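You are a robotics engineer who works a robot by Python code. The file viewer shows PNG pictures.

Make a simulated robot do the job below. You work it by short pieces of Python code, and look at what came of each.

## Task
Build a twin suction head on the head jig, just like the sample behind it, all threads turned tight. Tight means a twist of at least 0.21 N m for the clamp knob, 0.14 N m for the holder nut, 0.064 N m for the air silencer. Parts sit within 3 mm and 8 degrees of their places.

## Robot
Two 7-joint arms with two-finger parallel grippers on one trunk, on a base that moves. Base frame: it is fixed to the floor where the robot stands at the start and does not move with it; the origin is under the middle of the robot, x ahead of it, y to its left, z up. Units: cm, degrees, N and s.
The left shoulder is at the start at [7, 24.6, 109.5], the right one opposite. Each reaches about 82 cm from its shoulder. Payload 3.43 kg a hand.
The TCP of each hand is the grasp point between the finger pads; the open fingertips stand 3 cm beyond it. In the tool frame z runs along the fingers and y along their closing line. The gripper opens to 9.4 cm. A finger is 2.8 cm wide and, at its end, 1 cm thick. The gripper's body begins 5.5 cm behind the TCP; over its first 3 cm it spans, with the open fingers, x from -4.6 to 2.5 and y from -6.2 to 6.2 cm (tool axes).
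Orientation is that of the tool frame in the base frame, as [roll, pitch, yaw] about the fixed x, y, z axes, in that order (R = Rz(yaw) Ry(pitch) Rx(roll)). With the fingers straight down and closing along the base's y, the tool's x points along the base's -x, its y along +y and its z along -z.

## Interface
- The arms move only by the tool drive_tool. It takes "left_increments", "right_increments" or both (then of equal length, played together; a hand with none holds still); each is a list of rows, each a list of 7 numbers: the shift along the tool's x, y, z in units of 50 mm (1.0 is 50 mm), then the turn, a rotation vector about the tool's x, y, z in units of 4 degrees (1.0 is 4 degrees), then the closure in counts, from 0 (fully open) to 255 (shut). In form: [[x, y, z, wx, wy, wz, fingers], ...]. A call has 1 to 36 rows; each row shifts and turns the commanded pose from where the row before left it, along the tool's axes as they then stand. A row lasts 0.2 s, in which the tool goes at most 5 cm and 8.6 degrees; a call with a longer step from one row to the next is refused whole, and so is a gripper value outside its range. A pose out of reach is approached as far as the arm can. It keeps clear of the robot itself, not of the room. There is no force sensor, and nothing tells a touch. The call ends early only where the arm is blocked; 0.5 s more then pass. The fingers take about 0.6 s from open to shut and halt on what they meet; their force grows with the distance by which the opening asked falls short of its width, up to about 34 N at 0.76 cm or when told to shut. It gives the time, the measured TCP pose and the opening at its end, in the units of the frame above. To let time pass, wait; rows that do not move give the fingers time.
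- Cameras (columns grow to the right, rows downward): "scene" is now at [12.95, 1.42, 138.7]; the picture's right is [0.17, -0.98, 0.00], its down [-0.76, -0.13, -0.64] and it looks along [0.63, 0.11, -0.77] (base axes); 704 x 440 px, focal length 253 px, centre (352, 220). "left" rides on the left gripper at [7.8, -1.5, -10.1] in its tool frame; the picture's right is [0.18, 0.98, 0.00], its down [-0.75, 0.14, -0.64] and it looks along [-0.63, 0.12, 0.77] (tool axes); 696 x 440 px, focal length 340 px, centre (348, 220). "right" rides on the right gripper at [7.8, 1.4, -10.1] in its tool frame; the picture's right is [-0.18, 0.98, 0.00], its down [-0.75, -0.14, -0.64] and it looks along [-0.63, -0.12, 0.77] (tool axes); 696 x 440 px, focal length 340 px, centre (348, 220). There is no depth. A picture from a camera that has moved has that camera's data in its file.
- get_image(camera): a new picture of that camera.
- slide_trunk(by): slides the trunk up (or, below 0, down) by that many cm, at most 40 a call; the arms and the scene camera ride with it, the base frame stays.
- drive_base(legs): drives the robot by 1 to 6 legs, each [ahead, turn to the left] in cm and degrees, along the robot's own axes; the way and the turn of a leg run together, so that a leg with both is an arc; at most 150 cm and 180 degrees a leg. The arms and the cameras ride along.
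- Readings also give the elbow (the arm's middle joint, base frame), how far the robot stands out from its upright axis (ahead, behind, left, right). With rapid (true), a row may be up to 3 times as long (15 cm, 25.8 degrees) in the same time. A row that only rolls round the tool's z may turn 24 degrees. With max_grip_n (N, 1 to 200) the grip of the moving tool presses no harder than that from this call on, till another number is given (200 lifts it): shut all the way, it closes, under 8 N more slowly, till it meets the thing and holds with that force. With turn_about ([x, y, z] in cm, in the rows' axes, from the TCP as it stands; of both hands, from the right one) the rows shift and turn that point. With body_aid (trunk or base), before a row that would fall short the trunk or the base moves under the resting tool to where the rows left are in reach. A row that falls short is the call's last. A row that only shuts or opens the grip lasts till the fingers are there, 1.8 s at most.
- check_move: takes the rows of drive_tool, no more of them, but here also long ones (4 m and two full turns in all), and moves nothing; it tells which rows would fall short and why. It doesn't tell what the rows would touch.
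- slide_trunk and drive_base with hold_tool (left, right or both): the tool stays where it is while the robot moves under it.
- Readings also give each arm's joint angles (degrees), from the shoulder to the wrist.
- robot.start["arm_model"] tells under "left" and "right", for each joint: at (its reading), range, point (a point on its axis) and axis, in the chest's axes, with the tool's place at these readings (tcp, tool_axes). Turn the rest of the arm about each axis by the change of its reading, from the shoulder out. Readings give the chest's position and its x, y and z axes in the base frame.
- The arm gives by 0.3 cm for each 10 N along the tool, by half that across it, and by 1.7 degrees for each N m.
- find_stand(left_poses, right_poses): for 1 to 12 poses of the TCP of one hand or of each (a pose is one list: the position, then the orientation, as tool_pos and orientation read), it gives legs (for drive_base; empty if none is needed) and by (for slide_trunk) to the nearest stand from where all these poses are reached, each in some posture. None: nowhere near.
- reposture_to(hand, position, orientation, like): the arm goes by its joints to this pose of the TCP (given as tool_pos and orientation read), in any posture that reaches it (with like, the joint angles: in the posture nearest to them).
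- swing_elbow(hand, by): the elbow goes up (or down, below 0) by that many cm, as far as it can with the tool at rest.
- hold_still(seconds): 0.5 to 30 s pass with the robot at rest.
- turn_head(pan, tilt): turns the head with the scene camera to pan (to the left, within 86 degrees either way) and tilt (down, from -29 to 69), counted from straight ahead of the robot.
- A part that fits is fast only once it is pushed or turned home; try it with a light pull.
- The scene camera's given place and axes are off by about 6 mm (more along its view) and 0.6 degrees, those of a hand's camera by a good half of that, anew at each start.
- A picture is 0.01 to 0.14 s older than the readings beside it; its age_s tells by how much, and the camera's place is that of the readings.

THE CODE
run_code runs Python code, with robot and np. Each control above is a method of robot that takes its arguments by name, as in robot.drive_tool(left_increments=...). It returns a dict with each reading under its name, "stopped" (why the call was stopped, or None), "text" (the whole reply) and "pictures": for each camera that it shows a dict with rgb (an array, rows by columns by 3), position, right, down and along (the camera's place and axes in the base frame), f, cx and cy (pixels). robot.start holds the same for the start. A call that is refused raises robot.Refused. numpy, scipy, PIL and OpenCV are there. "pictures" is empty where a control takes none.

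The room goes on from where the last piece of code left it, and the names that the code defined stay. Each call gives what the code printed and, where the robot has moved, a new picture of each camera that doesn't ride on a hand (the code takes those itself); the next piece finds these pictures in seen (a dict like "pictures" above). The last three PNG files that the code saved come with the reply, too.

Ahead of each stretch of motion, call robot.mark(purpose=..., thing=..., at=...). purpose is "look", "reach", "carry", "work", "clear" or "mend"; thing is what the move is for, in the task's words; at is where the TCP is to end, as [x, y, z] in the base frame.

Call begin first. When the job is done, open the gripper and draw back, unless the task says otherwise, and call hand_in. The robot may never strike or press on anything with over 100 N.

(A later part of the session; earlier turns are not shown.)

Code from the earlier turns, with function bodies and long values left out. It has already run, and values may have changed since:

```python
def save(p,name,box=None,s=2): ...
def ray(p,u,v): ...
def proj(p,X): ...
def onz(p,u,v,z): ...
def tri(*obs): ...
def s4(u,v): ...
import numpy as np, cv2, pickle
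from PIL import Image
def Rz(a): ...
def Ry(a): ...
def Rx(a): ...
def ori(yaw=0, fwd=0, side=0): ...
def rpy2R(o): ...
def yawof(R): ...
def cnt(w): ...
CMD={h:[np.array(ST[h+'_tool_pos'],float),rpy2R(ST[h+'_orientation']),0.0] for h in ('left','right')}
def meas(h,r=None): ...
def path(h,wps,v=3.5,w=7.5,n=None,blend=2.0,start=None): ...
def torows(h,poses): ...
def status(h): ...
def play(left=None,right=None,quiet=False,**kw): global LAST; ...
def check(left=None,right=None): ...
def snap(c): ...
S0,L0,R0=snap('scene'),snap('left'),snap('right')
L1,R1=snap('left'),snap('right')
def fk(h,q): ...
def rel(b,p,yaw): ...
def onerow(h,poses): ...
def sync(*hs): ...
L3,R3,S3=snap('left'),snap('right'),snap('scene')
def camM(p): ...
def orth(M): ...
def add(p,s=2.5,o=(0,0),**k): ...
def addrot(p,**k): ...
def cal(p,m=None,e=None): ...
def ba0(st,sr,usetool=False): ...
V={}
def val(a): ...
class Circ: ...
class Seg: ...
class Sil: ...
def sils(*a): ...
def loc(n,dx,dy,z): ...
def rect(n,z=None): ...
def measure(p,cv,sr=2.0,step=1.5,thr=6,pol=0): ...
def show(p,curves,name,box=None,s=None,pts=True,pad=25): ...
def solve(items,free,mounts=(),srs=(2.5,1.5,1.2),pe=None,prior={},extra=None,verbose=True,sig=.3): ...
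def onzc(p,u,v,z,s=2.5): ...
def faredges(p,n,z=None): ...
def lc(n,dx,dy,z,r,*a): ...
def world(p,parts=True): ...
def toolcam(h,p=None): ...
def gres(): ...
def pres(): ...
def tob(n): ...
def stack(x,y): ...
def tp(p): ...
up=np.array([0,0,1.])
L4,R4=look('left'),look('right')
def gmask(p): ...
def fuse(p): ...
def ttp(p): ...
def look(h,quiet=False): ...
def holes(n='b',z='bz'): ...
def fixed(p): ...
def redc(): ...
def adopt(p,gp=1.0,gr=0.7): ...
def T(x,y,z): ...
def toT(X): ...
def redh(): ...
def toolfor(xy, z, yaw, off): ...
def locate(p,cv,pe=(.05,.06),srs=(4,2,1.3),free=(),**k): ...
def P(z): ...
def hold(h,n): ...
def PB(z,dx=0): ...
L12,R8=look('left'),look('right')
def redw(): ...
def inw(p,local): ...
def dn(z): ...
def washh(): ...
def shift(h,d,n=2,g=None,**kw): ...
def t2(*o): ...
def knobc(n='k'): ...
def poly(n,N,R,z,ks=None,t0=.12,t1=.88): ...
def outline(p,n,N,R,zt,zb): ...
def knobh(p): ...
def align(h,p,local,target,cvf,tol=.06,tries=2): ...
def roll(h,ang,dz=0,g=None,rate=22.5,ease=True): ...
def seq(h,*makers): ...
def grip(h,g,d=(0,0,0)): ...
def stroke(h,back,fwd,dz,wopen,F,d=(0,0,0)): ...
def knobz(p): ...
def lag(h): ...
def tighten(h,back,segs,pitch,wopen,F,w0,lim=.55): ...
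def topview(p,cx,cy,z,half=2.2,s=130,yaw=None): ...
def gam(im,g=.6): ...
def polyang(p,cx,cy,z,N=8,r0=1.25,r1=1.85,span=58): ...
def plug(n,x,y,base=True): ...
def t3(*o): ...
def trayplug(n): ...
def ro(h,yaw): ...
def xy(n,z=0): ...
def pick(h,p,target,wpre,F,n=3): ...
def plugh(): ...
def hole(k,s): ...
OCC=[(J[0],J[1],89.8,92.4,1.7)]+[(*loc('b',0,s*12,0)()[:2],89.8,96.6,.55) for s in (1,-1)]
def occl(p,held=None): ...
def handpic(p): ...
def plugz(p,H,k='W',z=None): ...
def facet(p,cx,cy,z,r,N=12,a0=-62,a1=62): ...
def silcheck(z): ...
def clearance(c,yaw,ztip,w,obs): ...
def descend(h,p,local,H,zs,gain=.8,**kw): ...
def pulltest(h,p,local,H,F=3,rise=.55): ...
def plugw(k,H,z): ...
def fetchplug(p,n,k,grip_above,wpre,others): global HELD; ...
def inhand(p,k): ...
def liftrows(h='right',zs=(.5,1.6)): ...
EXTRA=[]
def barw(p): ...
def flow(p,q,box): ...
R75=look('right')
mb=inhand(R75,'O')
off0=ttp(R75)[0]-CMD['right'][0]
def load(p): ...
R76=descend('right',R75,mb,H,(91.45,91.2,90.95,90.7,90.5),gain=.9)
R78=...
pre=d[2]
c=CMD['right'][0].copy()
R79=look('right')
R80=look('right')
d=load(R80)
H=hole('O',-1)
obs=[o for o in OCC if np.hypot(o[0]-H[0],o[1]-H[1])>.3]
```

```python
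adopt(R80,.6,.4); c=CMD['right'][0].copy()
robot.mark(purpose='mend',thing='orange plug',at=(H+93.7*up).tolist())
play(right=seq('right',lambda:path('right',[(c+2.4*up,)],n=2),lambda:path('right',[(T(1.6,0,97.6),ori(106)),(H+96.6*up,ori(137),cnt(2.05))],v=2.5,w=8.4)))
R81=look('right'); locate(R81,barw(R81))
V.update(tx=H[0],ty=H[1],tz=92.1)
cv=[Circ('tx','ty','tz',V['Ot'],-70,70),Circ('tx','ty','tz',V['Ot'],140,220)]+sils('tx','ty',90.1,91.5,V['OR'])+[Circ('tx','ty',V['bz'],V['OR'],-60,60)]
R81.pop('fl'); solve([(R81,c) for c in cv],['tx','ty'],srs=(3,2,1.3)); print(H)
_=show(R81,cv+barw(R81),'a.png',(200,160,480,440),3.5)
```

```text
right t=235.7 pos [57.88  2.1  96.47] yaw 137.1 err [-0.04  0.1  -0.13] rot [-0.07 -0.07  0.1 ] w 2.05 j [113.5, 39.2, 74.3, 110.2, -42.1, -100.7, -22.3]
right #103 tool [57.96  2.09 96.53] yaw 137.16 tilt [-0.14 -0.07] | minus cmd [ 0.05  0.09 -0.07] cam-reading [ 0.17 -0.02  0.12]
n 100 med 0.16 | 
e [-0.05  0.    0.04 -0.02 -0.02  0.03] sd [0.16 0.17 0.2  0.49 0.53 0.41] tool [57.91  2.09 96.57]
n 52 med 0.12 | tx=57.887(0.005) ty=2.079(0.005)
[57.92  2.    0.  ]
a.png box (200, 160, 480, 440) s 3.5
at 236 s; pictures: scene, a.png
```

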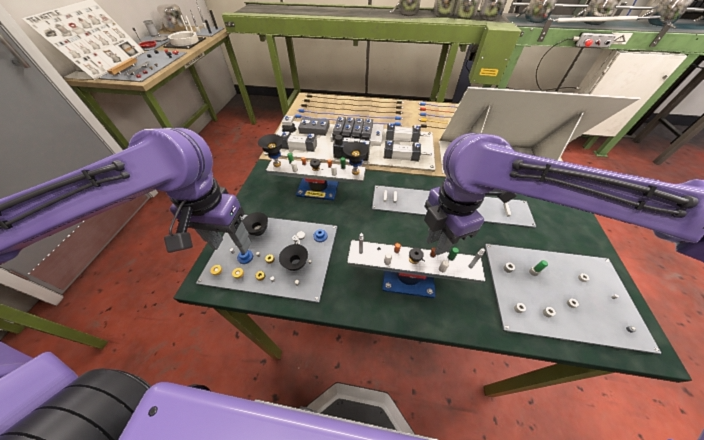

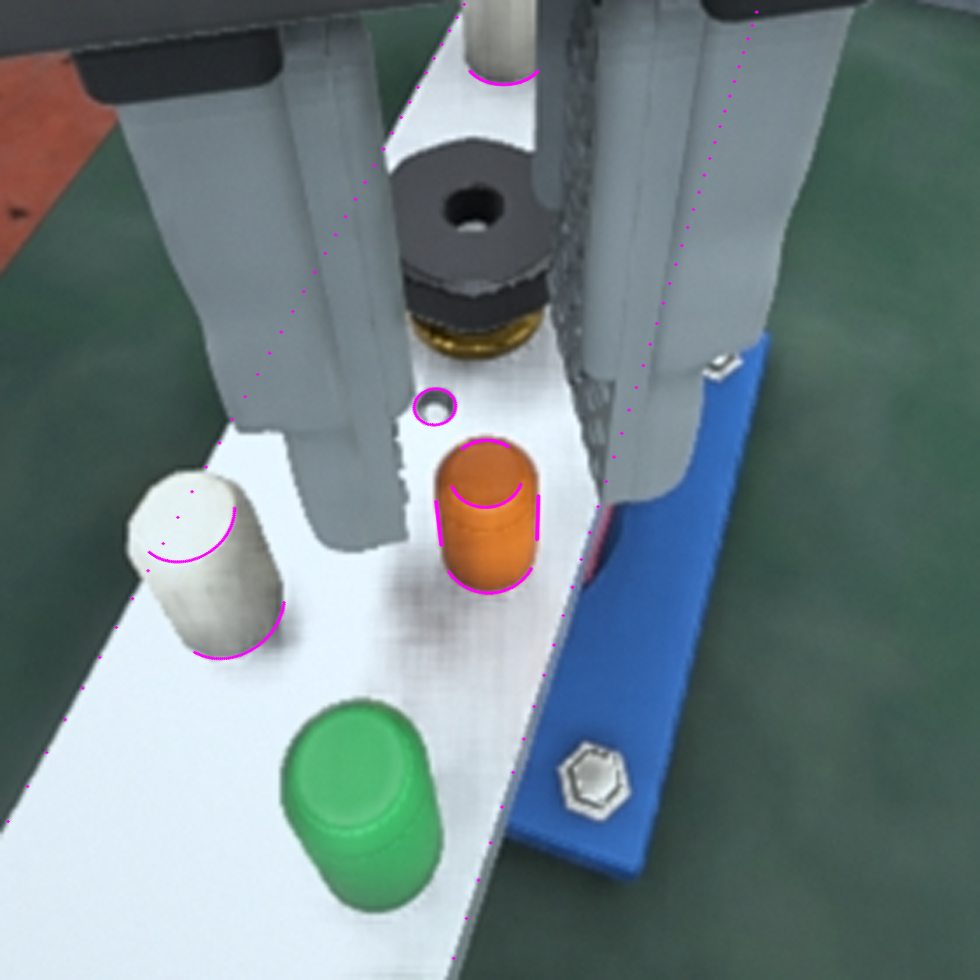

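```python
R82=pick('right',R81,xy('t',93.7),2.05,200)
OCC[:]=[o for o in OCC if np.hypot(o[0]-H[0],o[1]-H[1])>.3]; HELD=(-3.9,-1.6,.7)
locate(R82,barw(R82)); zg=ttp(R82)[0][2]
V.update(mx=0,my=0,m0=V['bz']-zg,mt=V['Ot'],mh=V['Oh'],mR=V['OR']); mb=inhand(R82,'O')
q=inw(R82,mb); c=CMD['right'][0].copy(); dxy=np.r_[(H-q)[:2],0]
play(right=[(c+z*up+f*dxy,CMD['right'][1],255) for z,f in ((.3,.3),(.8,.6),(1.4,.8),(1.8,.8))])
R83=look('right'); locate(R83,barw(R83)); mb=inhand(R83,'O'); print(inw(R83,mb),H)
Image.fromarray(np.hstack([show(handpic(R82),plugh(),None,(290,200,390,340),5),show(handpic(R83),plugh(),None,(290,200,390,340),5),show(R83,barw(R83),None,(200,160,480,440),2.5)])).save('a.png')
```

```text
right t=237.3 pos [57.86  2.12 93.61] yaw 137.0 err [-0.03  0.13 -0.12] rot [-0.  0. -0.] w 1.26 j [110.7, 39.2, 72.6, 110.9, -46.9, -97.0, -23.1]
right #104 tool [57.97  2.11 93.6 ] yaw 136.98 tilt [ 0.01 -0.02] | minus cmd [ 0.09  0.12 -0.13] cam-reading [ 0.23 -0.02 -0.02]
n 72 med 0.22 | 
e [-0.06  0.02  0.07  0.01  0.    0.02] sd [0.15 0.16 0.16 0.56 0.55 0.53] tool [57.91  2.13 93.67]
n 28 med 0.56 | mx=0.029(0.006) my=0.019(0.012)
right t=238.6 pos [57.93  1.84 95.26] yaw 137.0 err [ 0.01 -0.04 -0.27] rot [-0.  0. -0.] w 1.26 j [111.8, 39.9, 74.1, 110.9, -44.4, -99.6, -22.4]
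right #105 tool [57.93  1.9  95.35] yaw 137.03 tilt [-0.    0.02] | minus cmd [ 0.01  0.02 -0.18] cam-reading [0.01 0.12 0.17]
n 66 med 0.11 | 
e [-0.02 -0.03  0.07 -0.01  0.03  0.01] sd [0.17 0.18 0.21 0.55 0.56 0.49] tool [57.9   1.86 95.42]
n 28 med 0.39 | mx=0.026(0.006) my=0.017(0.011)
[57.87  1.87 91.55] [57.92  2.    0.  ]
at 239 s; pictures: scene, a.png
```

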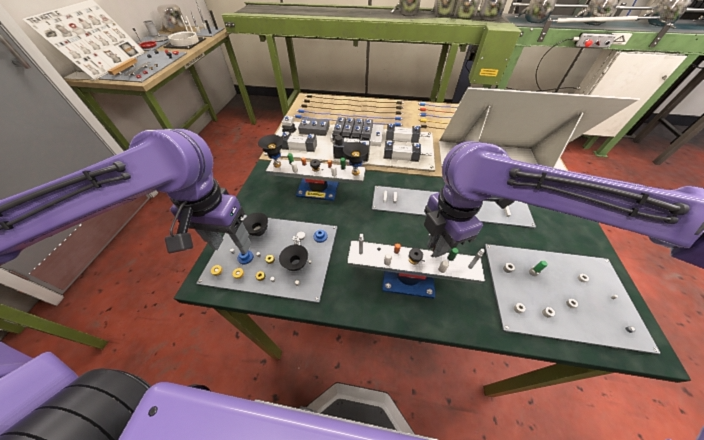

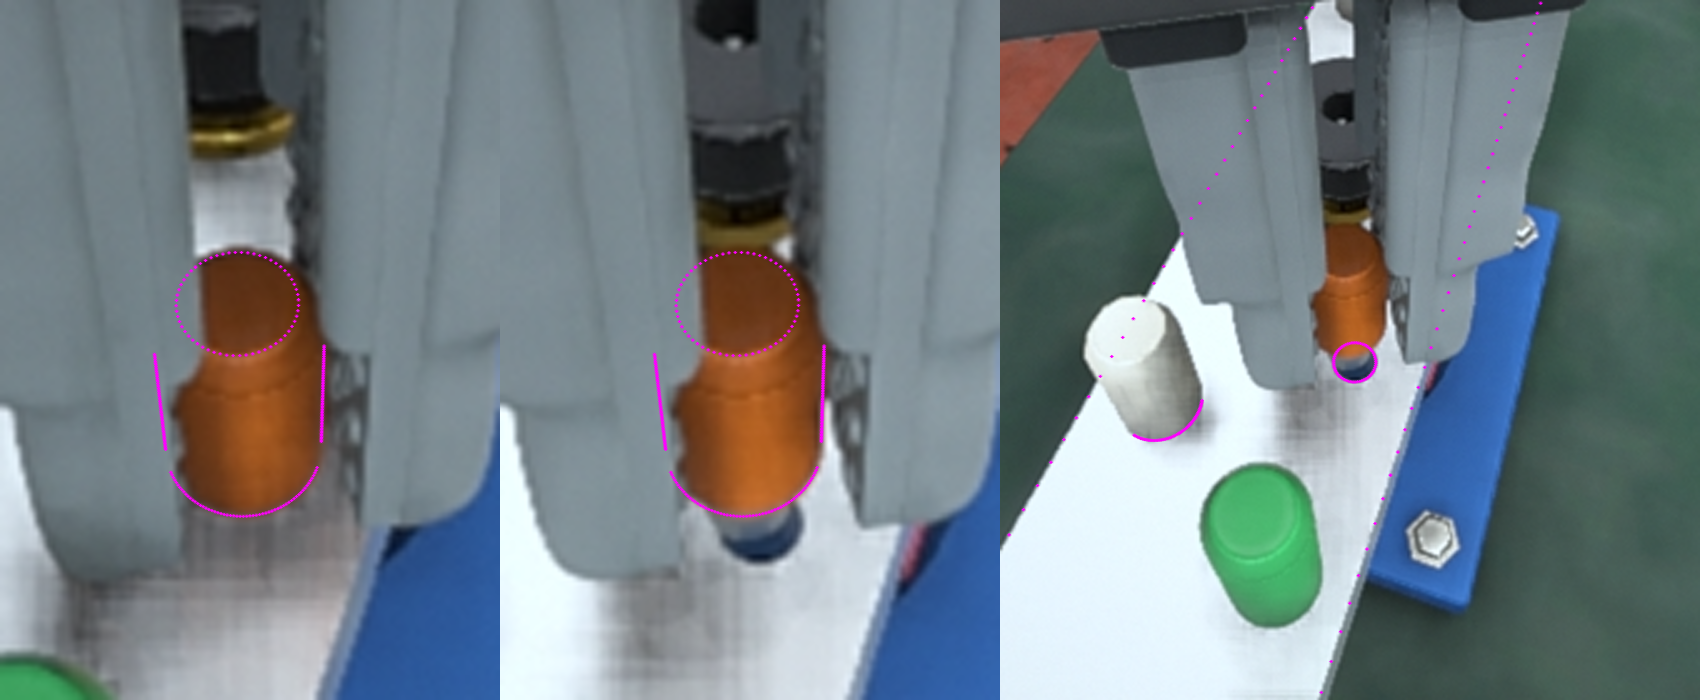

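```python
def presshome(p,mb,H,k,zent,pull=.17):
    """p: located picture in free air just above the hole"""
    global off0
    off0=ttp(p)[0]-CMD['right'][0]
    p1=descend('right',p,mb,H,tuple(np.linspace(inw(p,mb)[2],zent,5)[1:]),gain=.7); d=load(p1)
    if d[2]>.42: print('caught on the rim?'); return p1,False
    z=inw(p1,mb)[2]
    p2=descend('right',p1,mb,H,tuple(np.linspace(z,89.15+max(d[2],0),6)[1:])+(89.15+max(d[2],0),),gain=0); d=load(p2); plugz(p2,H,k,z=89.8+V[k+'h'])
    c=CMD['right'][0].copy(); pre=d[2]
    play(right=[(c+z*up,CMD['right'][1],255) for z in (pre*.5,pre,pre+pull)],quiet=True)
    p3=look('right',True); locate(p3,barw(p3),verbose=False); load(p3); print('rose under the pull',(ttp(p3)[0]-ttp(p2)[0])[2].round(3)); return p3,True
R84,e=align('right',R83,mb,H+91.35*up,barw,tol=.07)
R85,ok=presshome(R84,mb,H,'O',90.55)
```

```text
e [-0.1   0.    0.04 -0.    0.01  0.03] sd [0.16 0.18 0.19 0.55 0.55 0.54] tool [57.99  2.02 95.25]
left to go [-0.04 -0.02 -0.03]
e [ 0.01  0.05  0.    0.02 -0.01 -0.  ] sd [0.16 0.18 0.19 0.57 0.57 0.54] tool [57.9   2.03 94.44]
aim 90.55 is 90.57 off [-0.05  0.03] w 1.26
   load N [-4.  2.  1.]
e [-0.1   0.01  0.03  0.    0.02  0.02] sd [0.15 0.16 0.16 0.55 0.55 0.53] tool [57.88  2.1  93.55]
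aim 89.17042732921362 is 89.67 off [-0.06  0.1 ] w 1.26
   load N [-5.  7. 17.]
plug top 92.196 above bar 2.397
e [-0.1   0.03  0.07  0.01  0.02  0.01] sd [0.15 0.16 0.17 0.55 0.55 0.53] tool [57.89  2.1  93.54]
   load N [-5.  7. -6.]
rose under the pull -0.004
at 243 s; pictures: scene
```

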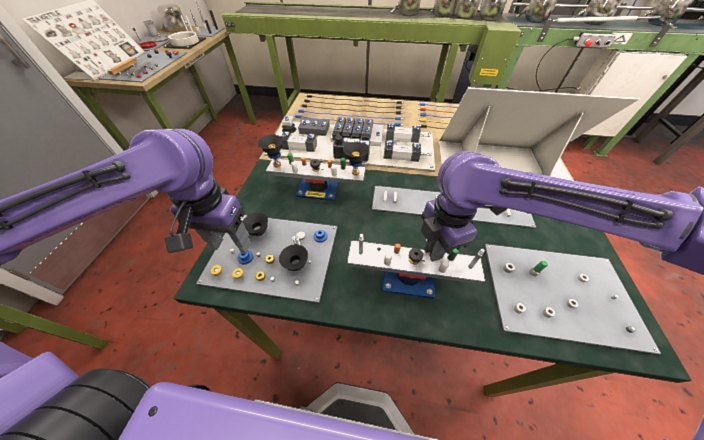

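```python
robot.mark(purpose='clear',thing='orange plug',at=(H+97*up).tolist())
def letgo(p,w,H,k):
    play(right=grip('right',cnt(w))*2,quiet=True)
    q=look('right',True); locate(q,barw(q),verbose=False); print('spring back: seen',ttp(q)[0]-ttp(p)[0],'read',tp(q)[0]-tp(p)[0]); plugz(q,H,k,z=89.8+V[k+'h']); return q
R86=letgo(R85,1.95,H,'O')
cv=[Circ('tx','ty','tz',V['Ot'],-70,70),Circ('tx','ty','tz',V['Ot'],140,220)]+sils('tx','ty',90.1,91.5,V['OR'])+[Circ('tx','ty',V['bz'],V['OR'],-60,60)]
V.update(tx=H[0],ty=H[1],tz=92.1); R86.pop('fl'); solve([(R86,c) for c in cv],['tx','ty','tz'],srs=(3,2,1.3)); print(H)
Image.fromarray(np.hstack([show(p,plugw('O',H,89.8),None,(250,180,430,400),4) for p in (R85,R86)])).save('a.png')
```

```text
e [-0.01 -0.02  0.03 -0.01  0.01  0.03] sd [0.15 0.18 0.18 0.55 0.57 0.51] tool [57.94  2.06 93.72]
spring back: seen [ 0.04 -0.04  0.18] read [-0.05  0.02  0.22]
plug top 92.12 above bar 2.321
n 64 med 0.14 | tx=57.920(0.005) ty=2.010(0.006) tz=92.111(0.013)
[57.92  2.    0.  ]
at 244 s; pictures: scene, a.png
```

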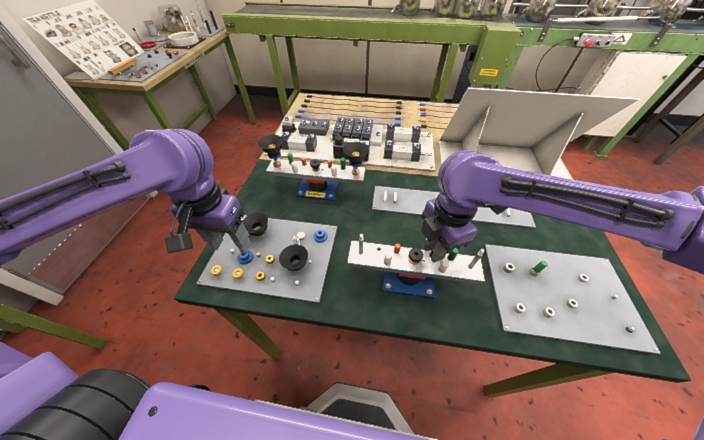

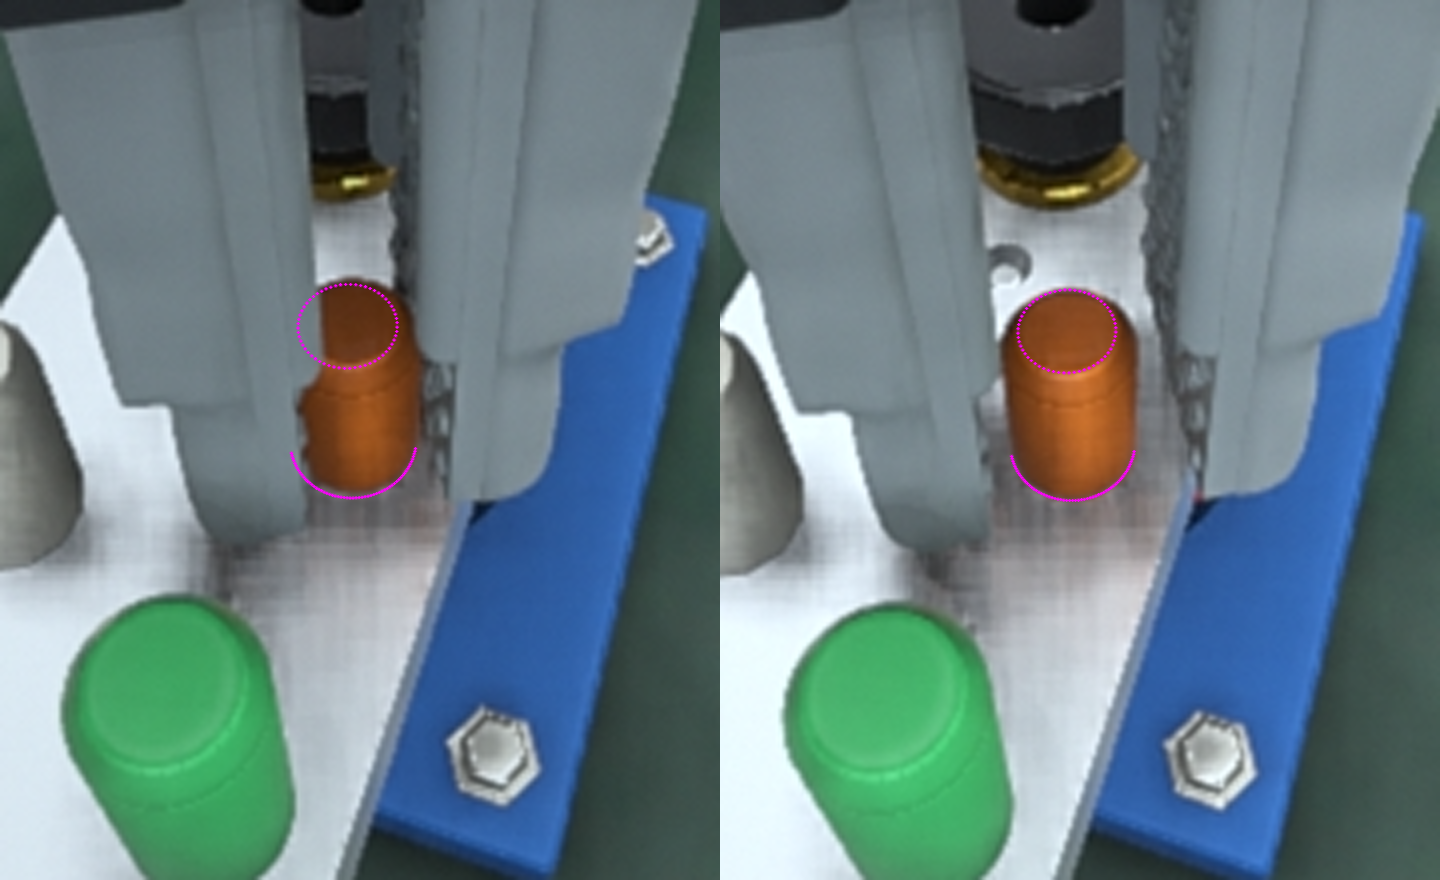

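```python
OCC.append((H[0],H[1],89.8,92.1,.7)); HELD=None
for s in (1,-1):
    h=hole('O',s); EXTRA.append((h,Circ(h[0],h[1],V['bz']+2.3,.48,-70,70))); EXTRA.append((h,Circ(h[0],h[1],V['bz'],.66,-60,60)))
adopt(R86,.6,.3); c=CMD['right'][0].copy()
play(right=path('right',[(c+3.6*up,)],n=3),quiet=True)
robot.mark(purpose='reach',thing='green plug',at=xy('g2',88.8).tolist())
play(right=path('right',[(T(6,-8,98.5),ori(125)),(T(6.3,-19,97.5),ori(105),cnt(3.0)),(xy('g2',94),ori(88)),(xy('g2',91.2),ori(85))],v=3.4,w=8.4))
R87=look('right')
locate(R87,faredges(R87,'rt')+trayplug('g2'))
_=show(R87,faredges(R87,'rt')+trayplug('g2'),'a.png',(100,130,600,440),2)
```

```text
right t=247.6 pos [ 68.69 -21.73  90.99] yaw 85.1 err [-0.15  0.02 -0.21] rot [ 0.27 -0.32  0.1 ] w 3.0 j [117.1, 70.7, 59.2, 103.7, -52.1, -99.6, -8.1]
right #111 tool [ 68.74 -21.68  90.98] yaw 85.09 tilt [ 0.27 -0.22] | minus cmd [-0.1   0.07 -0.22] cam-reading [ 0.1   0.1  -0.02]
n 148 med 0.15 | 
e [-0.04  0.02  0.03 -0.02 -0.05  0.03] sd [0.14 0.15 0.12 0.46 0.34 0.41] tool [ 68.7  -21.66  91.01]
a.png box (100, 130, 600, 440) s 2
at 248 s; pictures: scene, a.png
```

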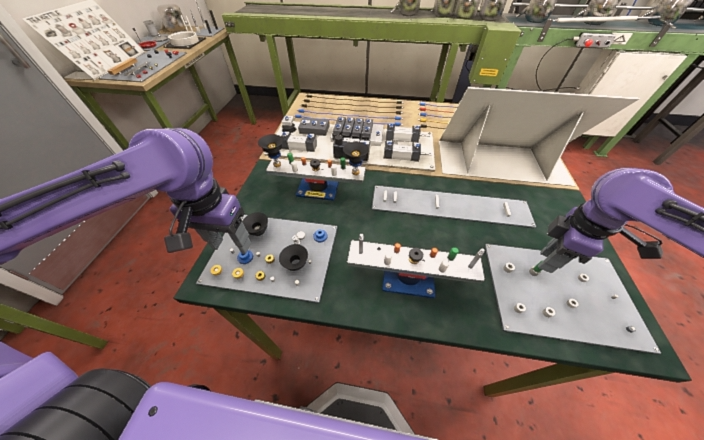

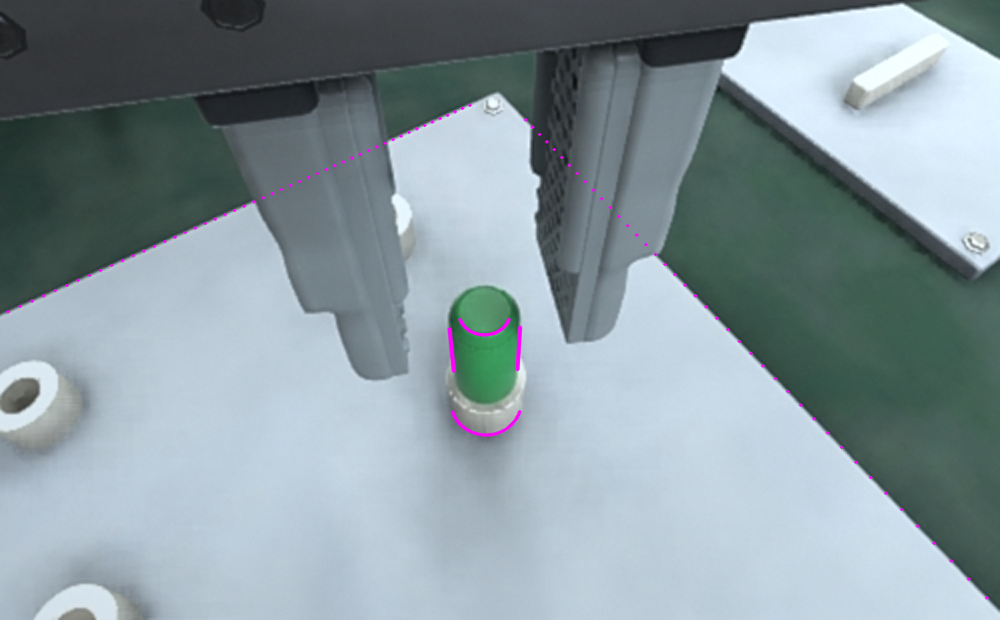

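```python
R88,mb=fetchplug(R87,'g2','G',1.5,2.4,[])
H=hole('G',1)
robot.mark(purpose='carry',thing='green plug',at=(H+94.3*up).tolist())
c=CMD['right'][0].copy()
play(right=seq('right',liftrows,lambda:path('right',[(c+6.5*up,),(T(6.5,-17,99.5),),(T(6,3,99.5),),(H+99*up,),(toolfor(H,96.4,85,mb),)],v=3.6)))
R89=look('right'); locate(R89,barw(R89)); mb=inhand(R89,'G')
print('shoulder',inw(R89,mb),H)
Image.fromarray(np.hstack([show(handpic(R88),plugh(),None,(290,200,390,340),5),show(handpic(R89),plugh(),None,(290,200,390,340),5),show(R89,barw(R89),None,(200,160,480,440),2.5)])).save('a.png')
```

```text
right t=249.1 pos [ 68.84 -21.82  88.87] yaw 85.1 err [-0.13  0.02 -0.12] rot [ 0.28 -0.23  0.1 ] w 1.42 j [113.9, 70.6, 59.7, 103.1, -54.7, -96.7, -9.5]
right #112 tool [ 68.97 -21.85  88.86] yaw 85.10 tilt [ 0.31 -0.19] | minus cmd [-0.   -0.01 -0.13] cam-reading [ 0.27 -0.06 -0.02]
e [-0.06  0.08 -0.01 -0.   -0.01  0.04] sd [0.22 0.18 0.2  0.53 0.47 0.5 ] tool [ 68.91 -21.77  88.85]
tool-part [ 0.07 -0.02 88.85]
n 29 med 0.13 | mx=0.021(0.005) my=0.023(0.009)
right t=253.3 pos [54.26 13.55 96.37] yaw 85.1 err [-0.1   0.09 -0.03] rot [ 0.28 -0.23  0.1 ] w 1.42 j [117.9, 16.0, 69.7, 97.6, -37.7, -90.3, 31.4]
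right #113 tool [54.28 13.49 96.29] yaw 85.13 tilt [ 0.25 -0.14] | minus cmd [-0.08  0.03 -0.11] cam-reading [ 0.04 -0.12 -0.17]
n 152 med 0.25 | 
e [ 0.06 -0.05  0.01 -0.07 -0.    0.02] sd [0.15 0.13 0.17 0.49 0.51 0.43] tool [54.33 13.43 96.28]
n 30 med 0.15 | mx=0.019(0.005) my=0.017(0.009)
shoulder [54.33 13.47 91.73] [54.34 13.48  0.  ]
at 253 s; pictures: scene, a.png
```

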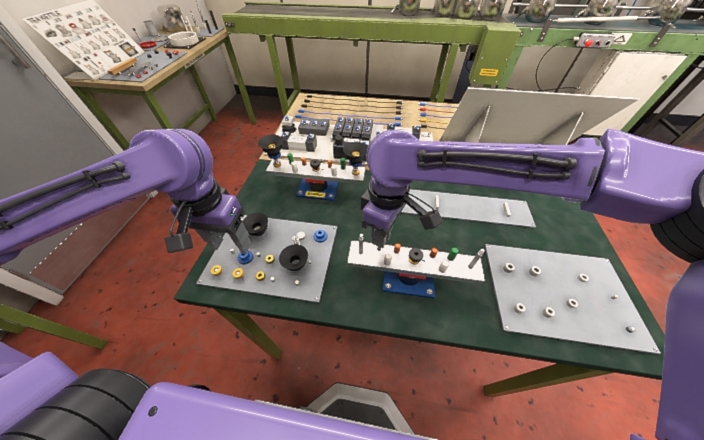

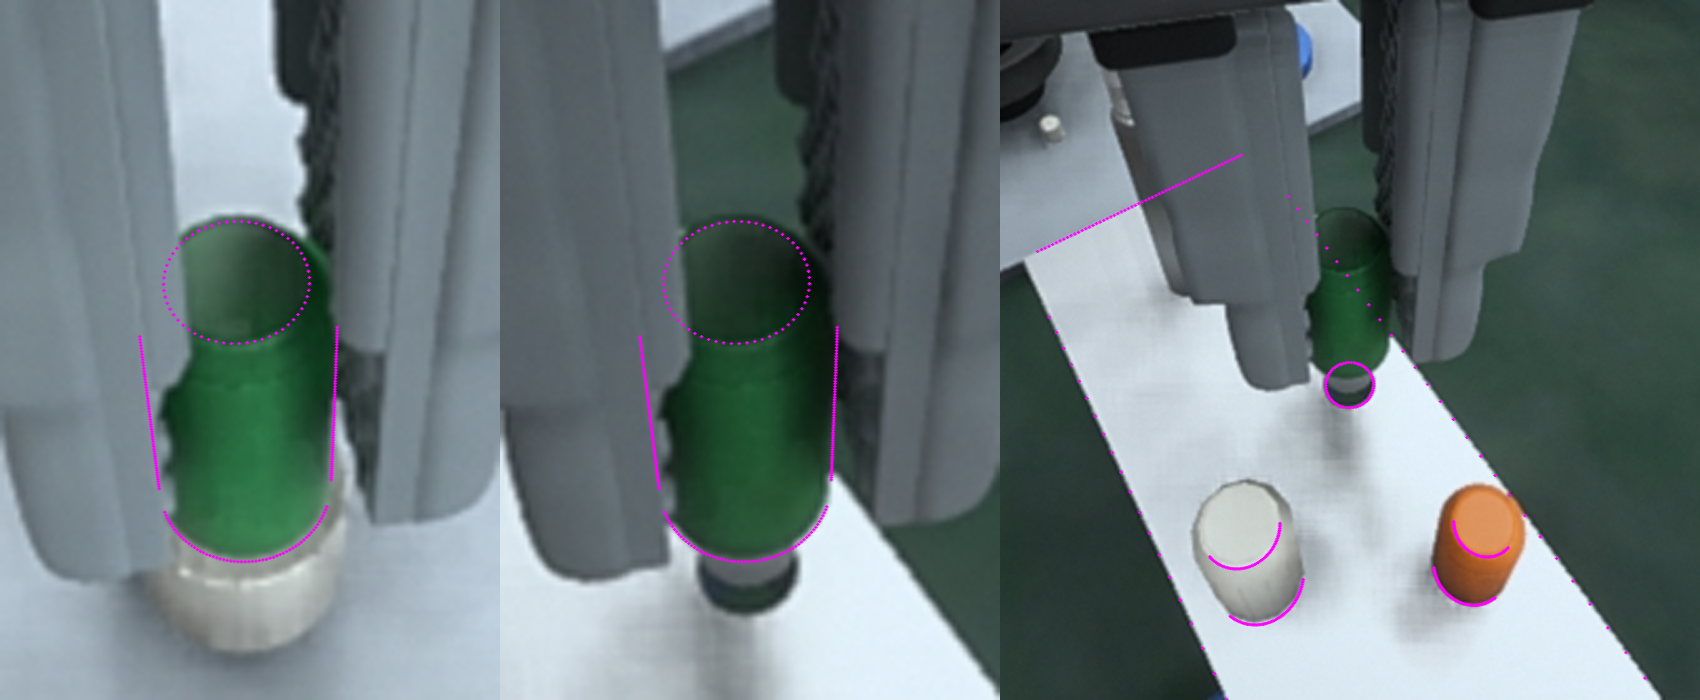

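```python
robot.mark(purpose='work',thing='green plug',at=(H+94.3*up).tolist())
R90,ok=presshome(R89,mb,H,'G',90.65)
if ok:
    robot.mark(purpose='clear',thing='green plug',at=(H+94.5*up).tolist())
    R91=letgo(R90,2.2,H,'G')
    Image.fromarray(np.hstack([show(p,plugw('G',H,89.8),None,(250,180,430,400),4) for p in (R90,R91)])).save('a.png')
```

```text
e [-0.07  0.04 -0.01 -0.06  0.05  0.06] sd [0.14 0.12 0.16 0.48 0.51 0.43] tool [54.33 13.48 95.35]
aim 90.65 is 90.8 off [-0.01  0.03] w 1.42
   load N [-1.  2.  5.]
e [-0.05  0.02  0.04  0.02  0.06  0.02] sd [0.14 0.11 0.17 0.51 0.51 0.51] tool [54.35 13.48 94.31]
aim 89.30189215764828 is 89.76 off [0.01 0.04] w 1.42
   load N [ 1.  2. 20.]
plug top 93.186 above bar 3.387
e [-0.03  0.06  0.03  0.02  0.03  0.02] sd [0.14 0.11 0.17 0.5  0.51 0.51] tool [54.35 13.49 94.33]
   load N [ 1.  3. -5.]
rose under the pull 0.019
e [-0.01  0.04  0.09 -0.02  0.02  0.02] sd [0.14 0.11 0.15 0.48 0.51 0.4 ] tool [54.39 13.51 94.63]
spring back: seen [0.03 0.01 0.31] read [0.02 0.04 0.25]
plug top 93.136 above bar 3.337
at 257 s; pictures: scene, a.png
```

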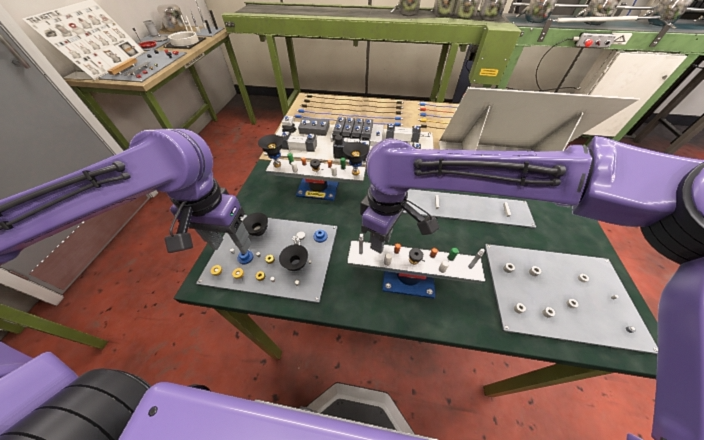

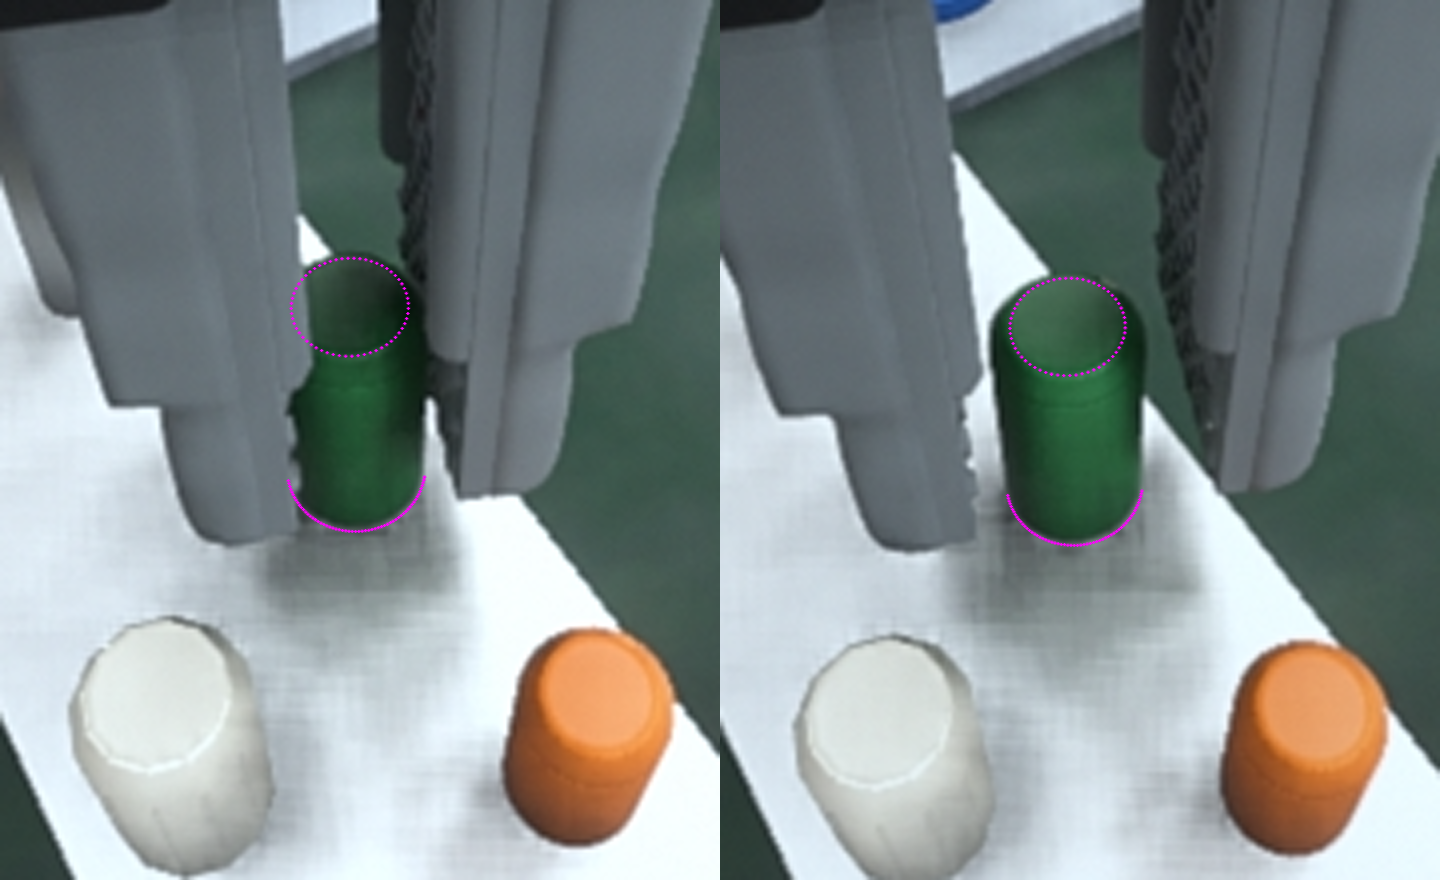

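```python
OCC.append((H[0],H[1],89.8,93.1,.8)); HELD=None
for s in (1,-1):
    h=hole('G',s); EXTRA.append((h,Circ(h[0],h[1],V['bz']+3.3,.56,-70,70))); EXTRA.append((h,Circ(h[0],h[1],V['bz'],.76,-60,60)))
locate(L12,faredges(L12,'lt','rtz')+faredges(L12,'bt','rtz'))
save(L12,'a.png',(200,260,480,420),6)
save(L12,'b.png',(280,160,570,370),6)
a=show(L4,[],None,(0,0,130,150),6); b=show(L3,[],None,(235,130,335,255),7.2)
Image.fromarray(gam(np.hstack([a,b[:900]]),.7)).save('c.png')
```

```text
n 134 med 0.11 | 
e [ 0.04 -0.04 -0.06 -0.03  0.01  0.01] sd [0.3  0.29 0.16 0.43 0.35 0.44] tool [38.42 40.   98.  ]
at 257 s; pictures: a.png, b.png, c.png
```

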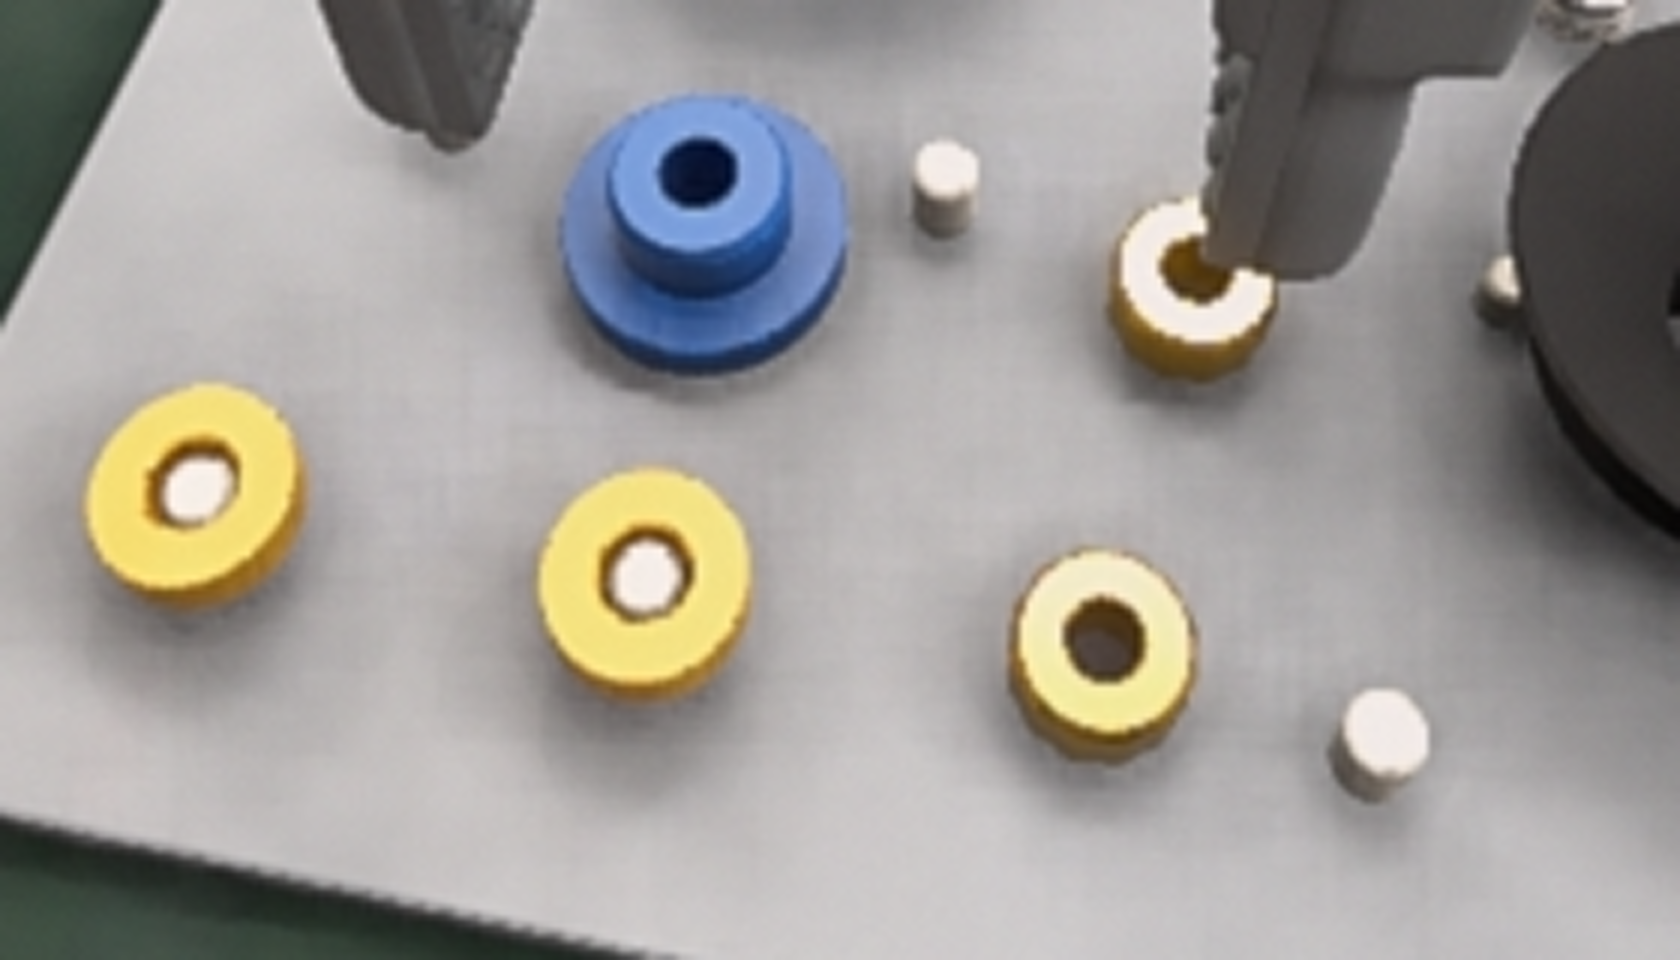

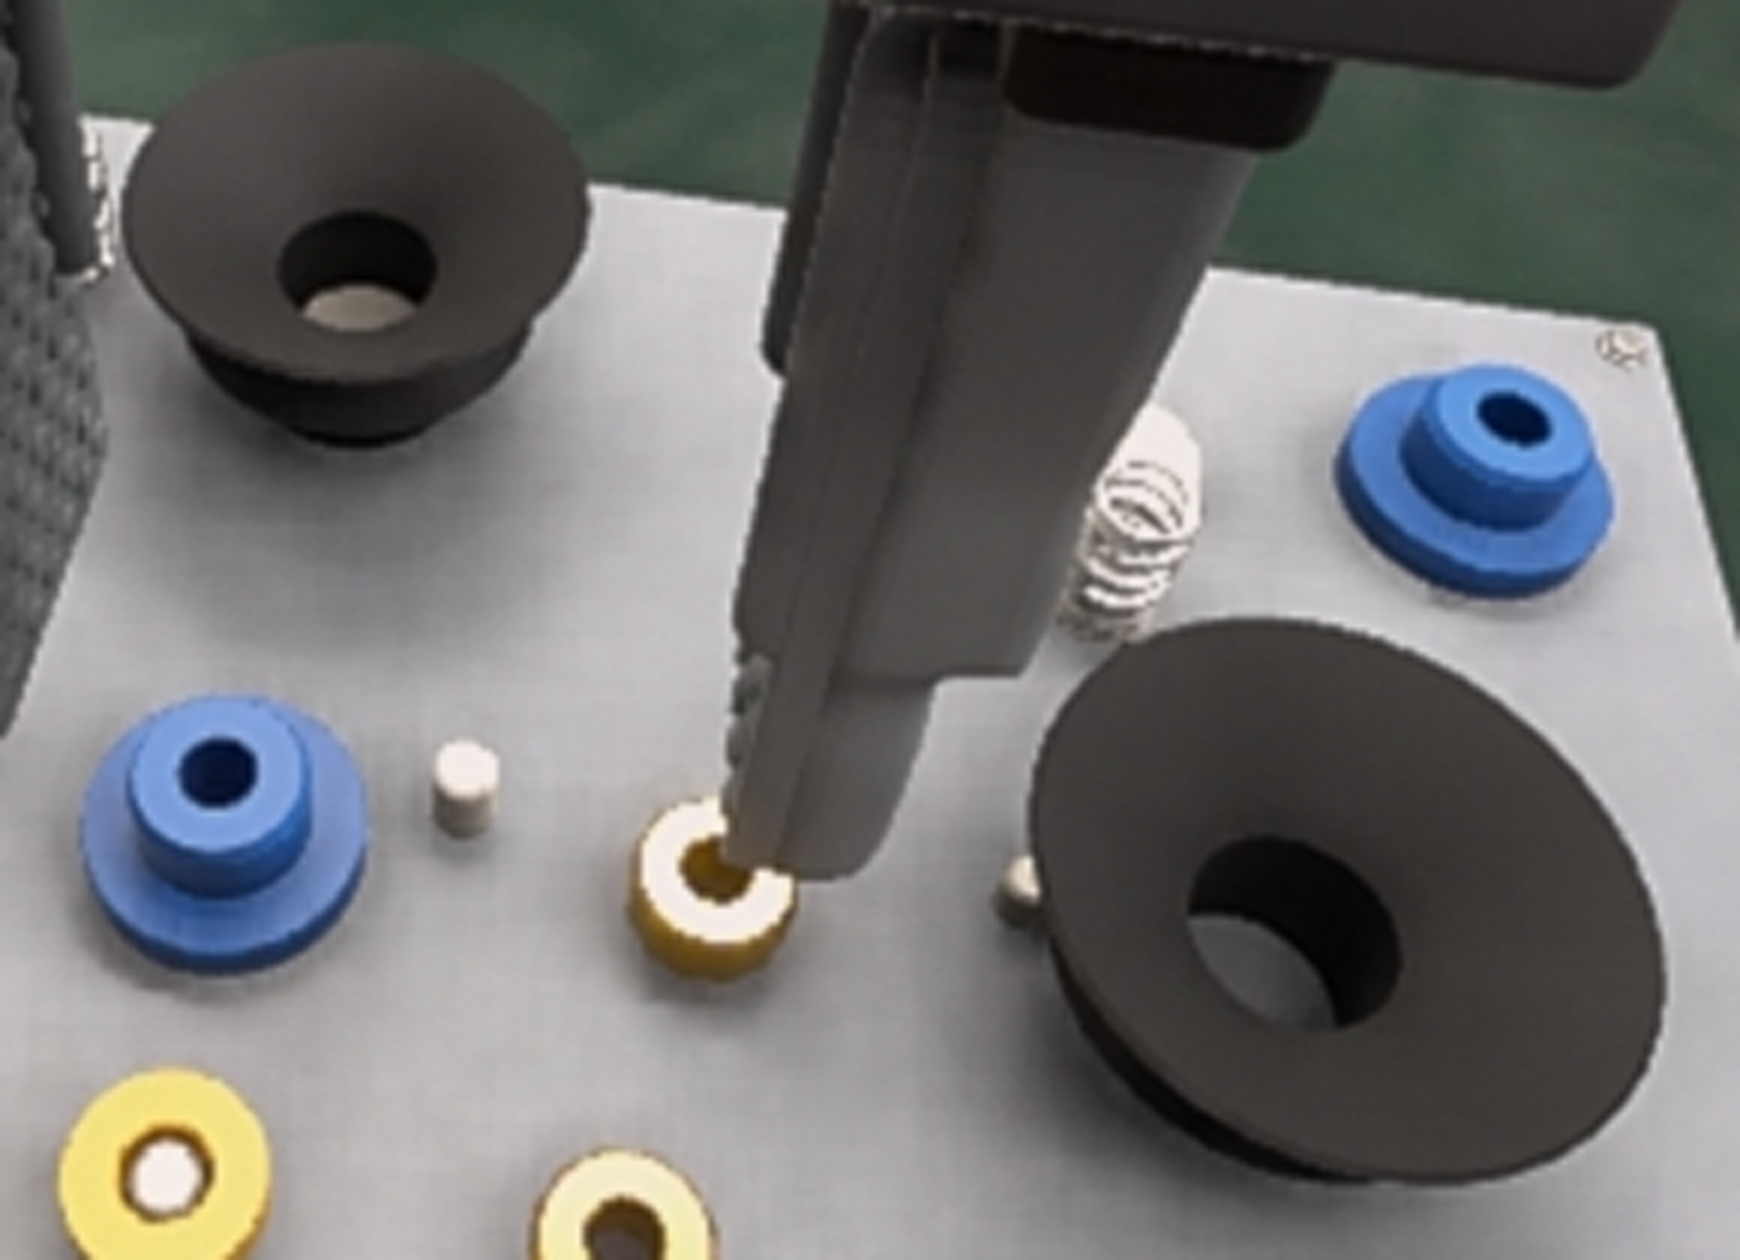

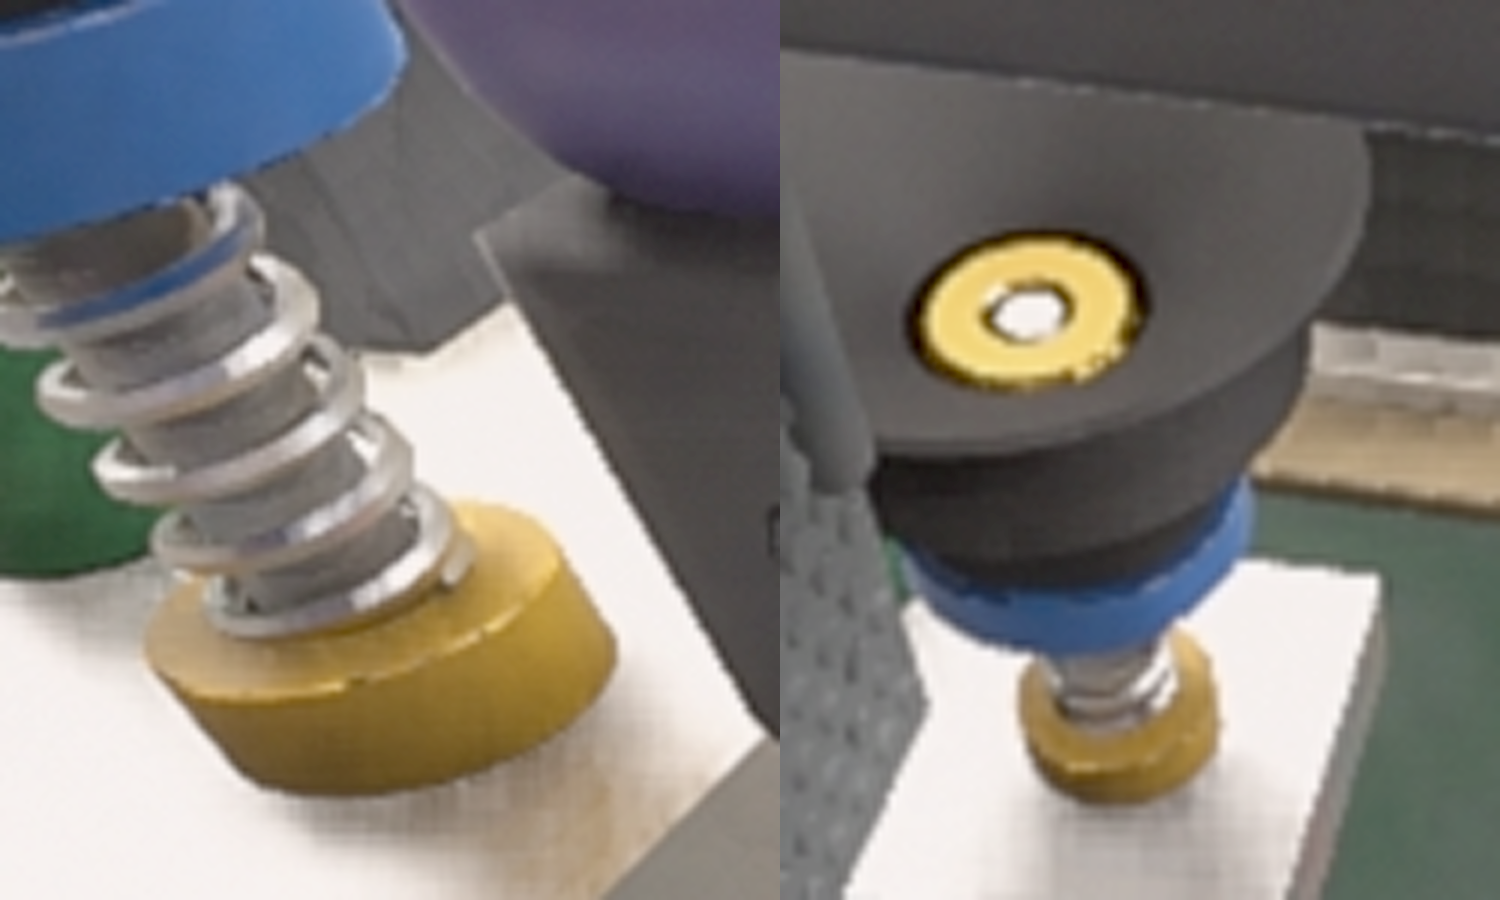

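```python
sR=loc('s',0,-12,0)(); sL=loc('s',0,12,0)(); Z=V['sz']
V.update(aH=Z+.7,aR=1.2,fB=Z+3.5,fT=Z+4.2,fR=1.9,cM=Z+6.0,cMR=2.6,cT=Z+8.1,cR=3.25,nT=Z+6.7,nR=1.0,cB=1.25,cBz=Z+6.8,cN=1.7)
def samp(q):
    x,y=q[:2]; return [Circ(x,y,Z,'aR',-70,70),Circ(x,y,'aH','aR',-60,60),Circ(x,y,'fB','fR',-75,75),Circ(x,y,'fT','fR',-60,60),Circ(x,y,'cM','cMR',60,100),Circ(x,y,'cM','cMR',-100,-60),Circ(x,y,'cT','cR')]
locate(L4,[rect('s')[0],rect('s')[1]]+faredges(L4,'bt','rtz'),verbose=False)
its=[(L1,c) for q in (sL,sR) for c in samp(q)]+[(L3,c) for c in samp(sR)[:4]+samp(sR)[6:]]+[(L4,c) for c in samp(sR)[:3]]+[(L3,Circ(sR[0],sR[1],'nT','nR')),(L3,Circ(sR[0],sR[1],'cBz','cB',100,260)),(L0,Circ(sL[0],sL[1],'nT','nR'))]
fr='aH aR fB fT fR cM cMR cT cR nT nR cBz cB'.split()
solve(its,fr,srs=(5,3,1.5,1.3)); print({k:round(V[k]-Z,2) for k in 'aH fB fT cM cT nT cBz'.split()})
show(L1,samp(sR),'a.png',(500,240,696,430),5)
_=show(L3,samp(sR)+[Circ(sR[0],sR[1],'nT','nR'),Circ(sR[0],sR[1],'cBz','cB',100,260),Circ(sR[0],sR[1],Z+6.72,.33)],'b.png',(235,130,335,255),7.2)
```

```text
e [ 0.   -0.02 -0.05 -0.02 -0.   -0.  ] sd [0.17 0.19 0.15 0.53 0.49 0.48] tool [77.5  17.97 87.44]
n 648 med 0.20 | aH=90.560(0.006) aR=1.170(0.005) fB=93.446(0.006) fT=94.254(0.010) fR=1.879(0.010) cM=96.047(0.015) cMR=2.799(0.008) cT=98.126(0.007) cR=3.509(0.007) nT=96.627(0.015) nR=0.992(0.011) cBz=96.641(0.039) cB=0.975(0.032)
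{'aH': np.float64(0.73), 'fB': np.float64(3.62), 'fT': np.float64(4.42), 'cM': np.float64(6.22), 'cT': np.float64(8.3), 'nT': np.float64(6.8), 'cBz': np.float64(6.81)}
a.png box (500, 240, 696, 430) s 5
b.png box (235, 130, 335, 255) s 7.2
at 257 s; pictures: a.png, b.png
```

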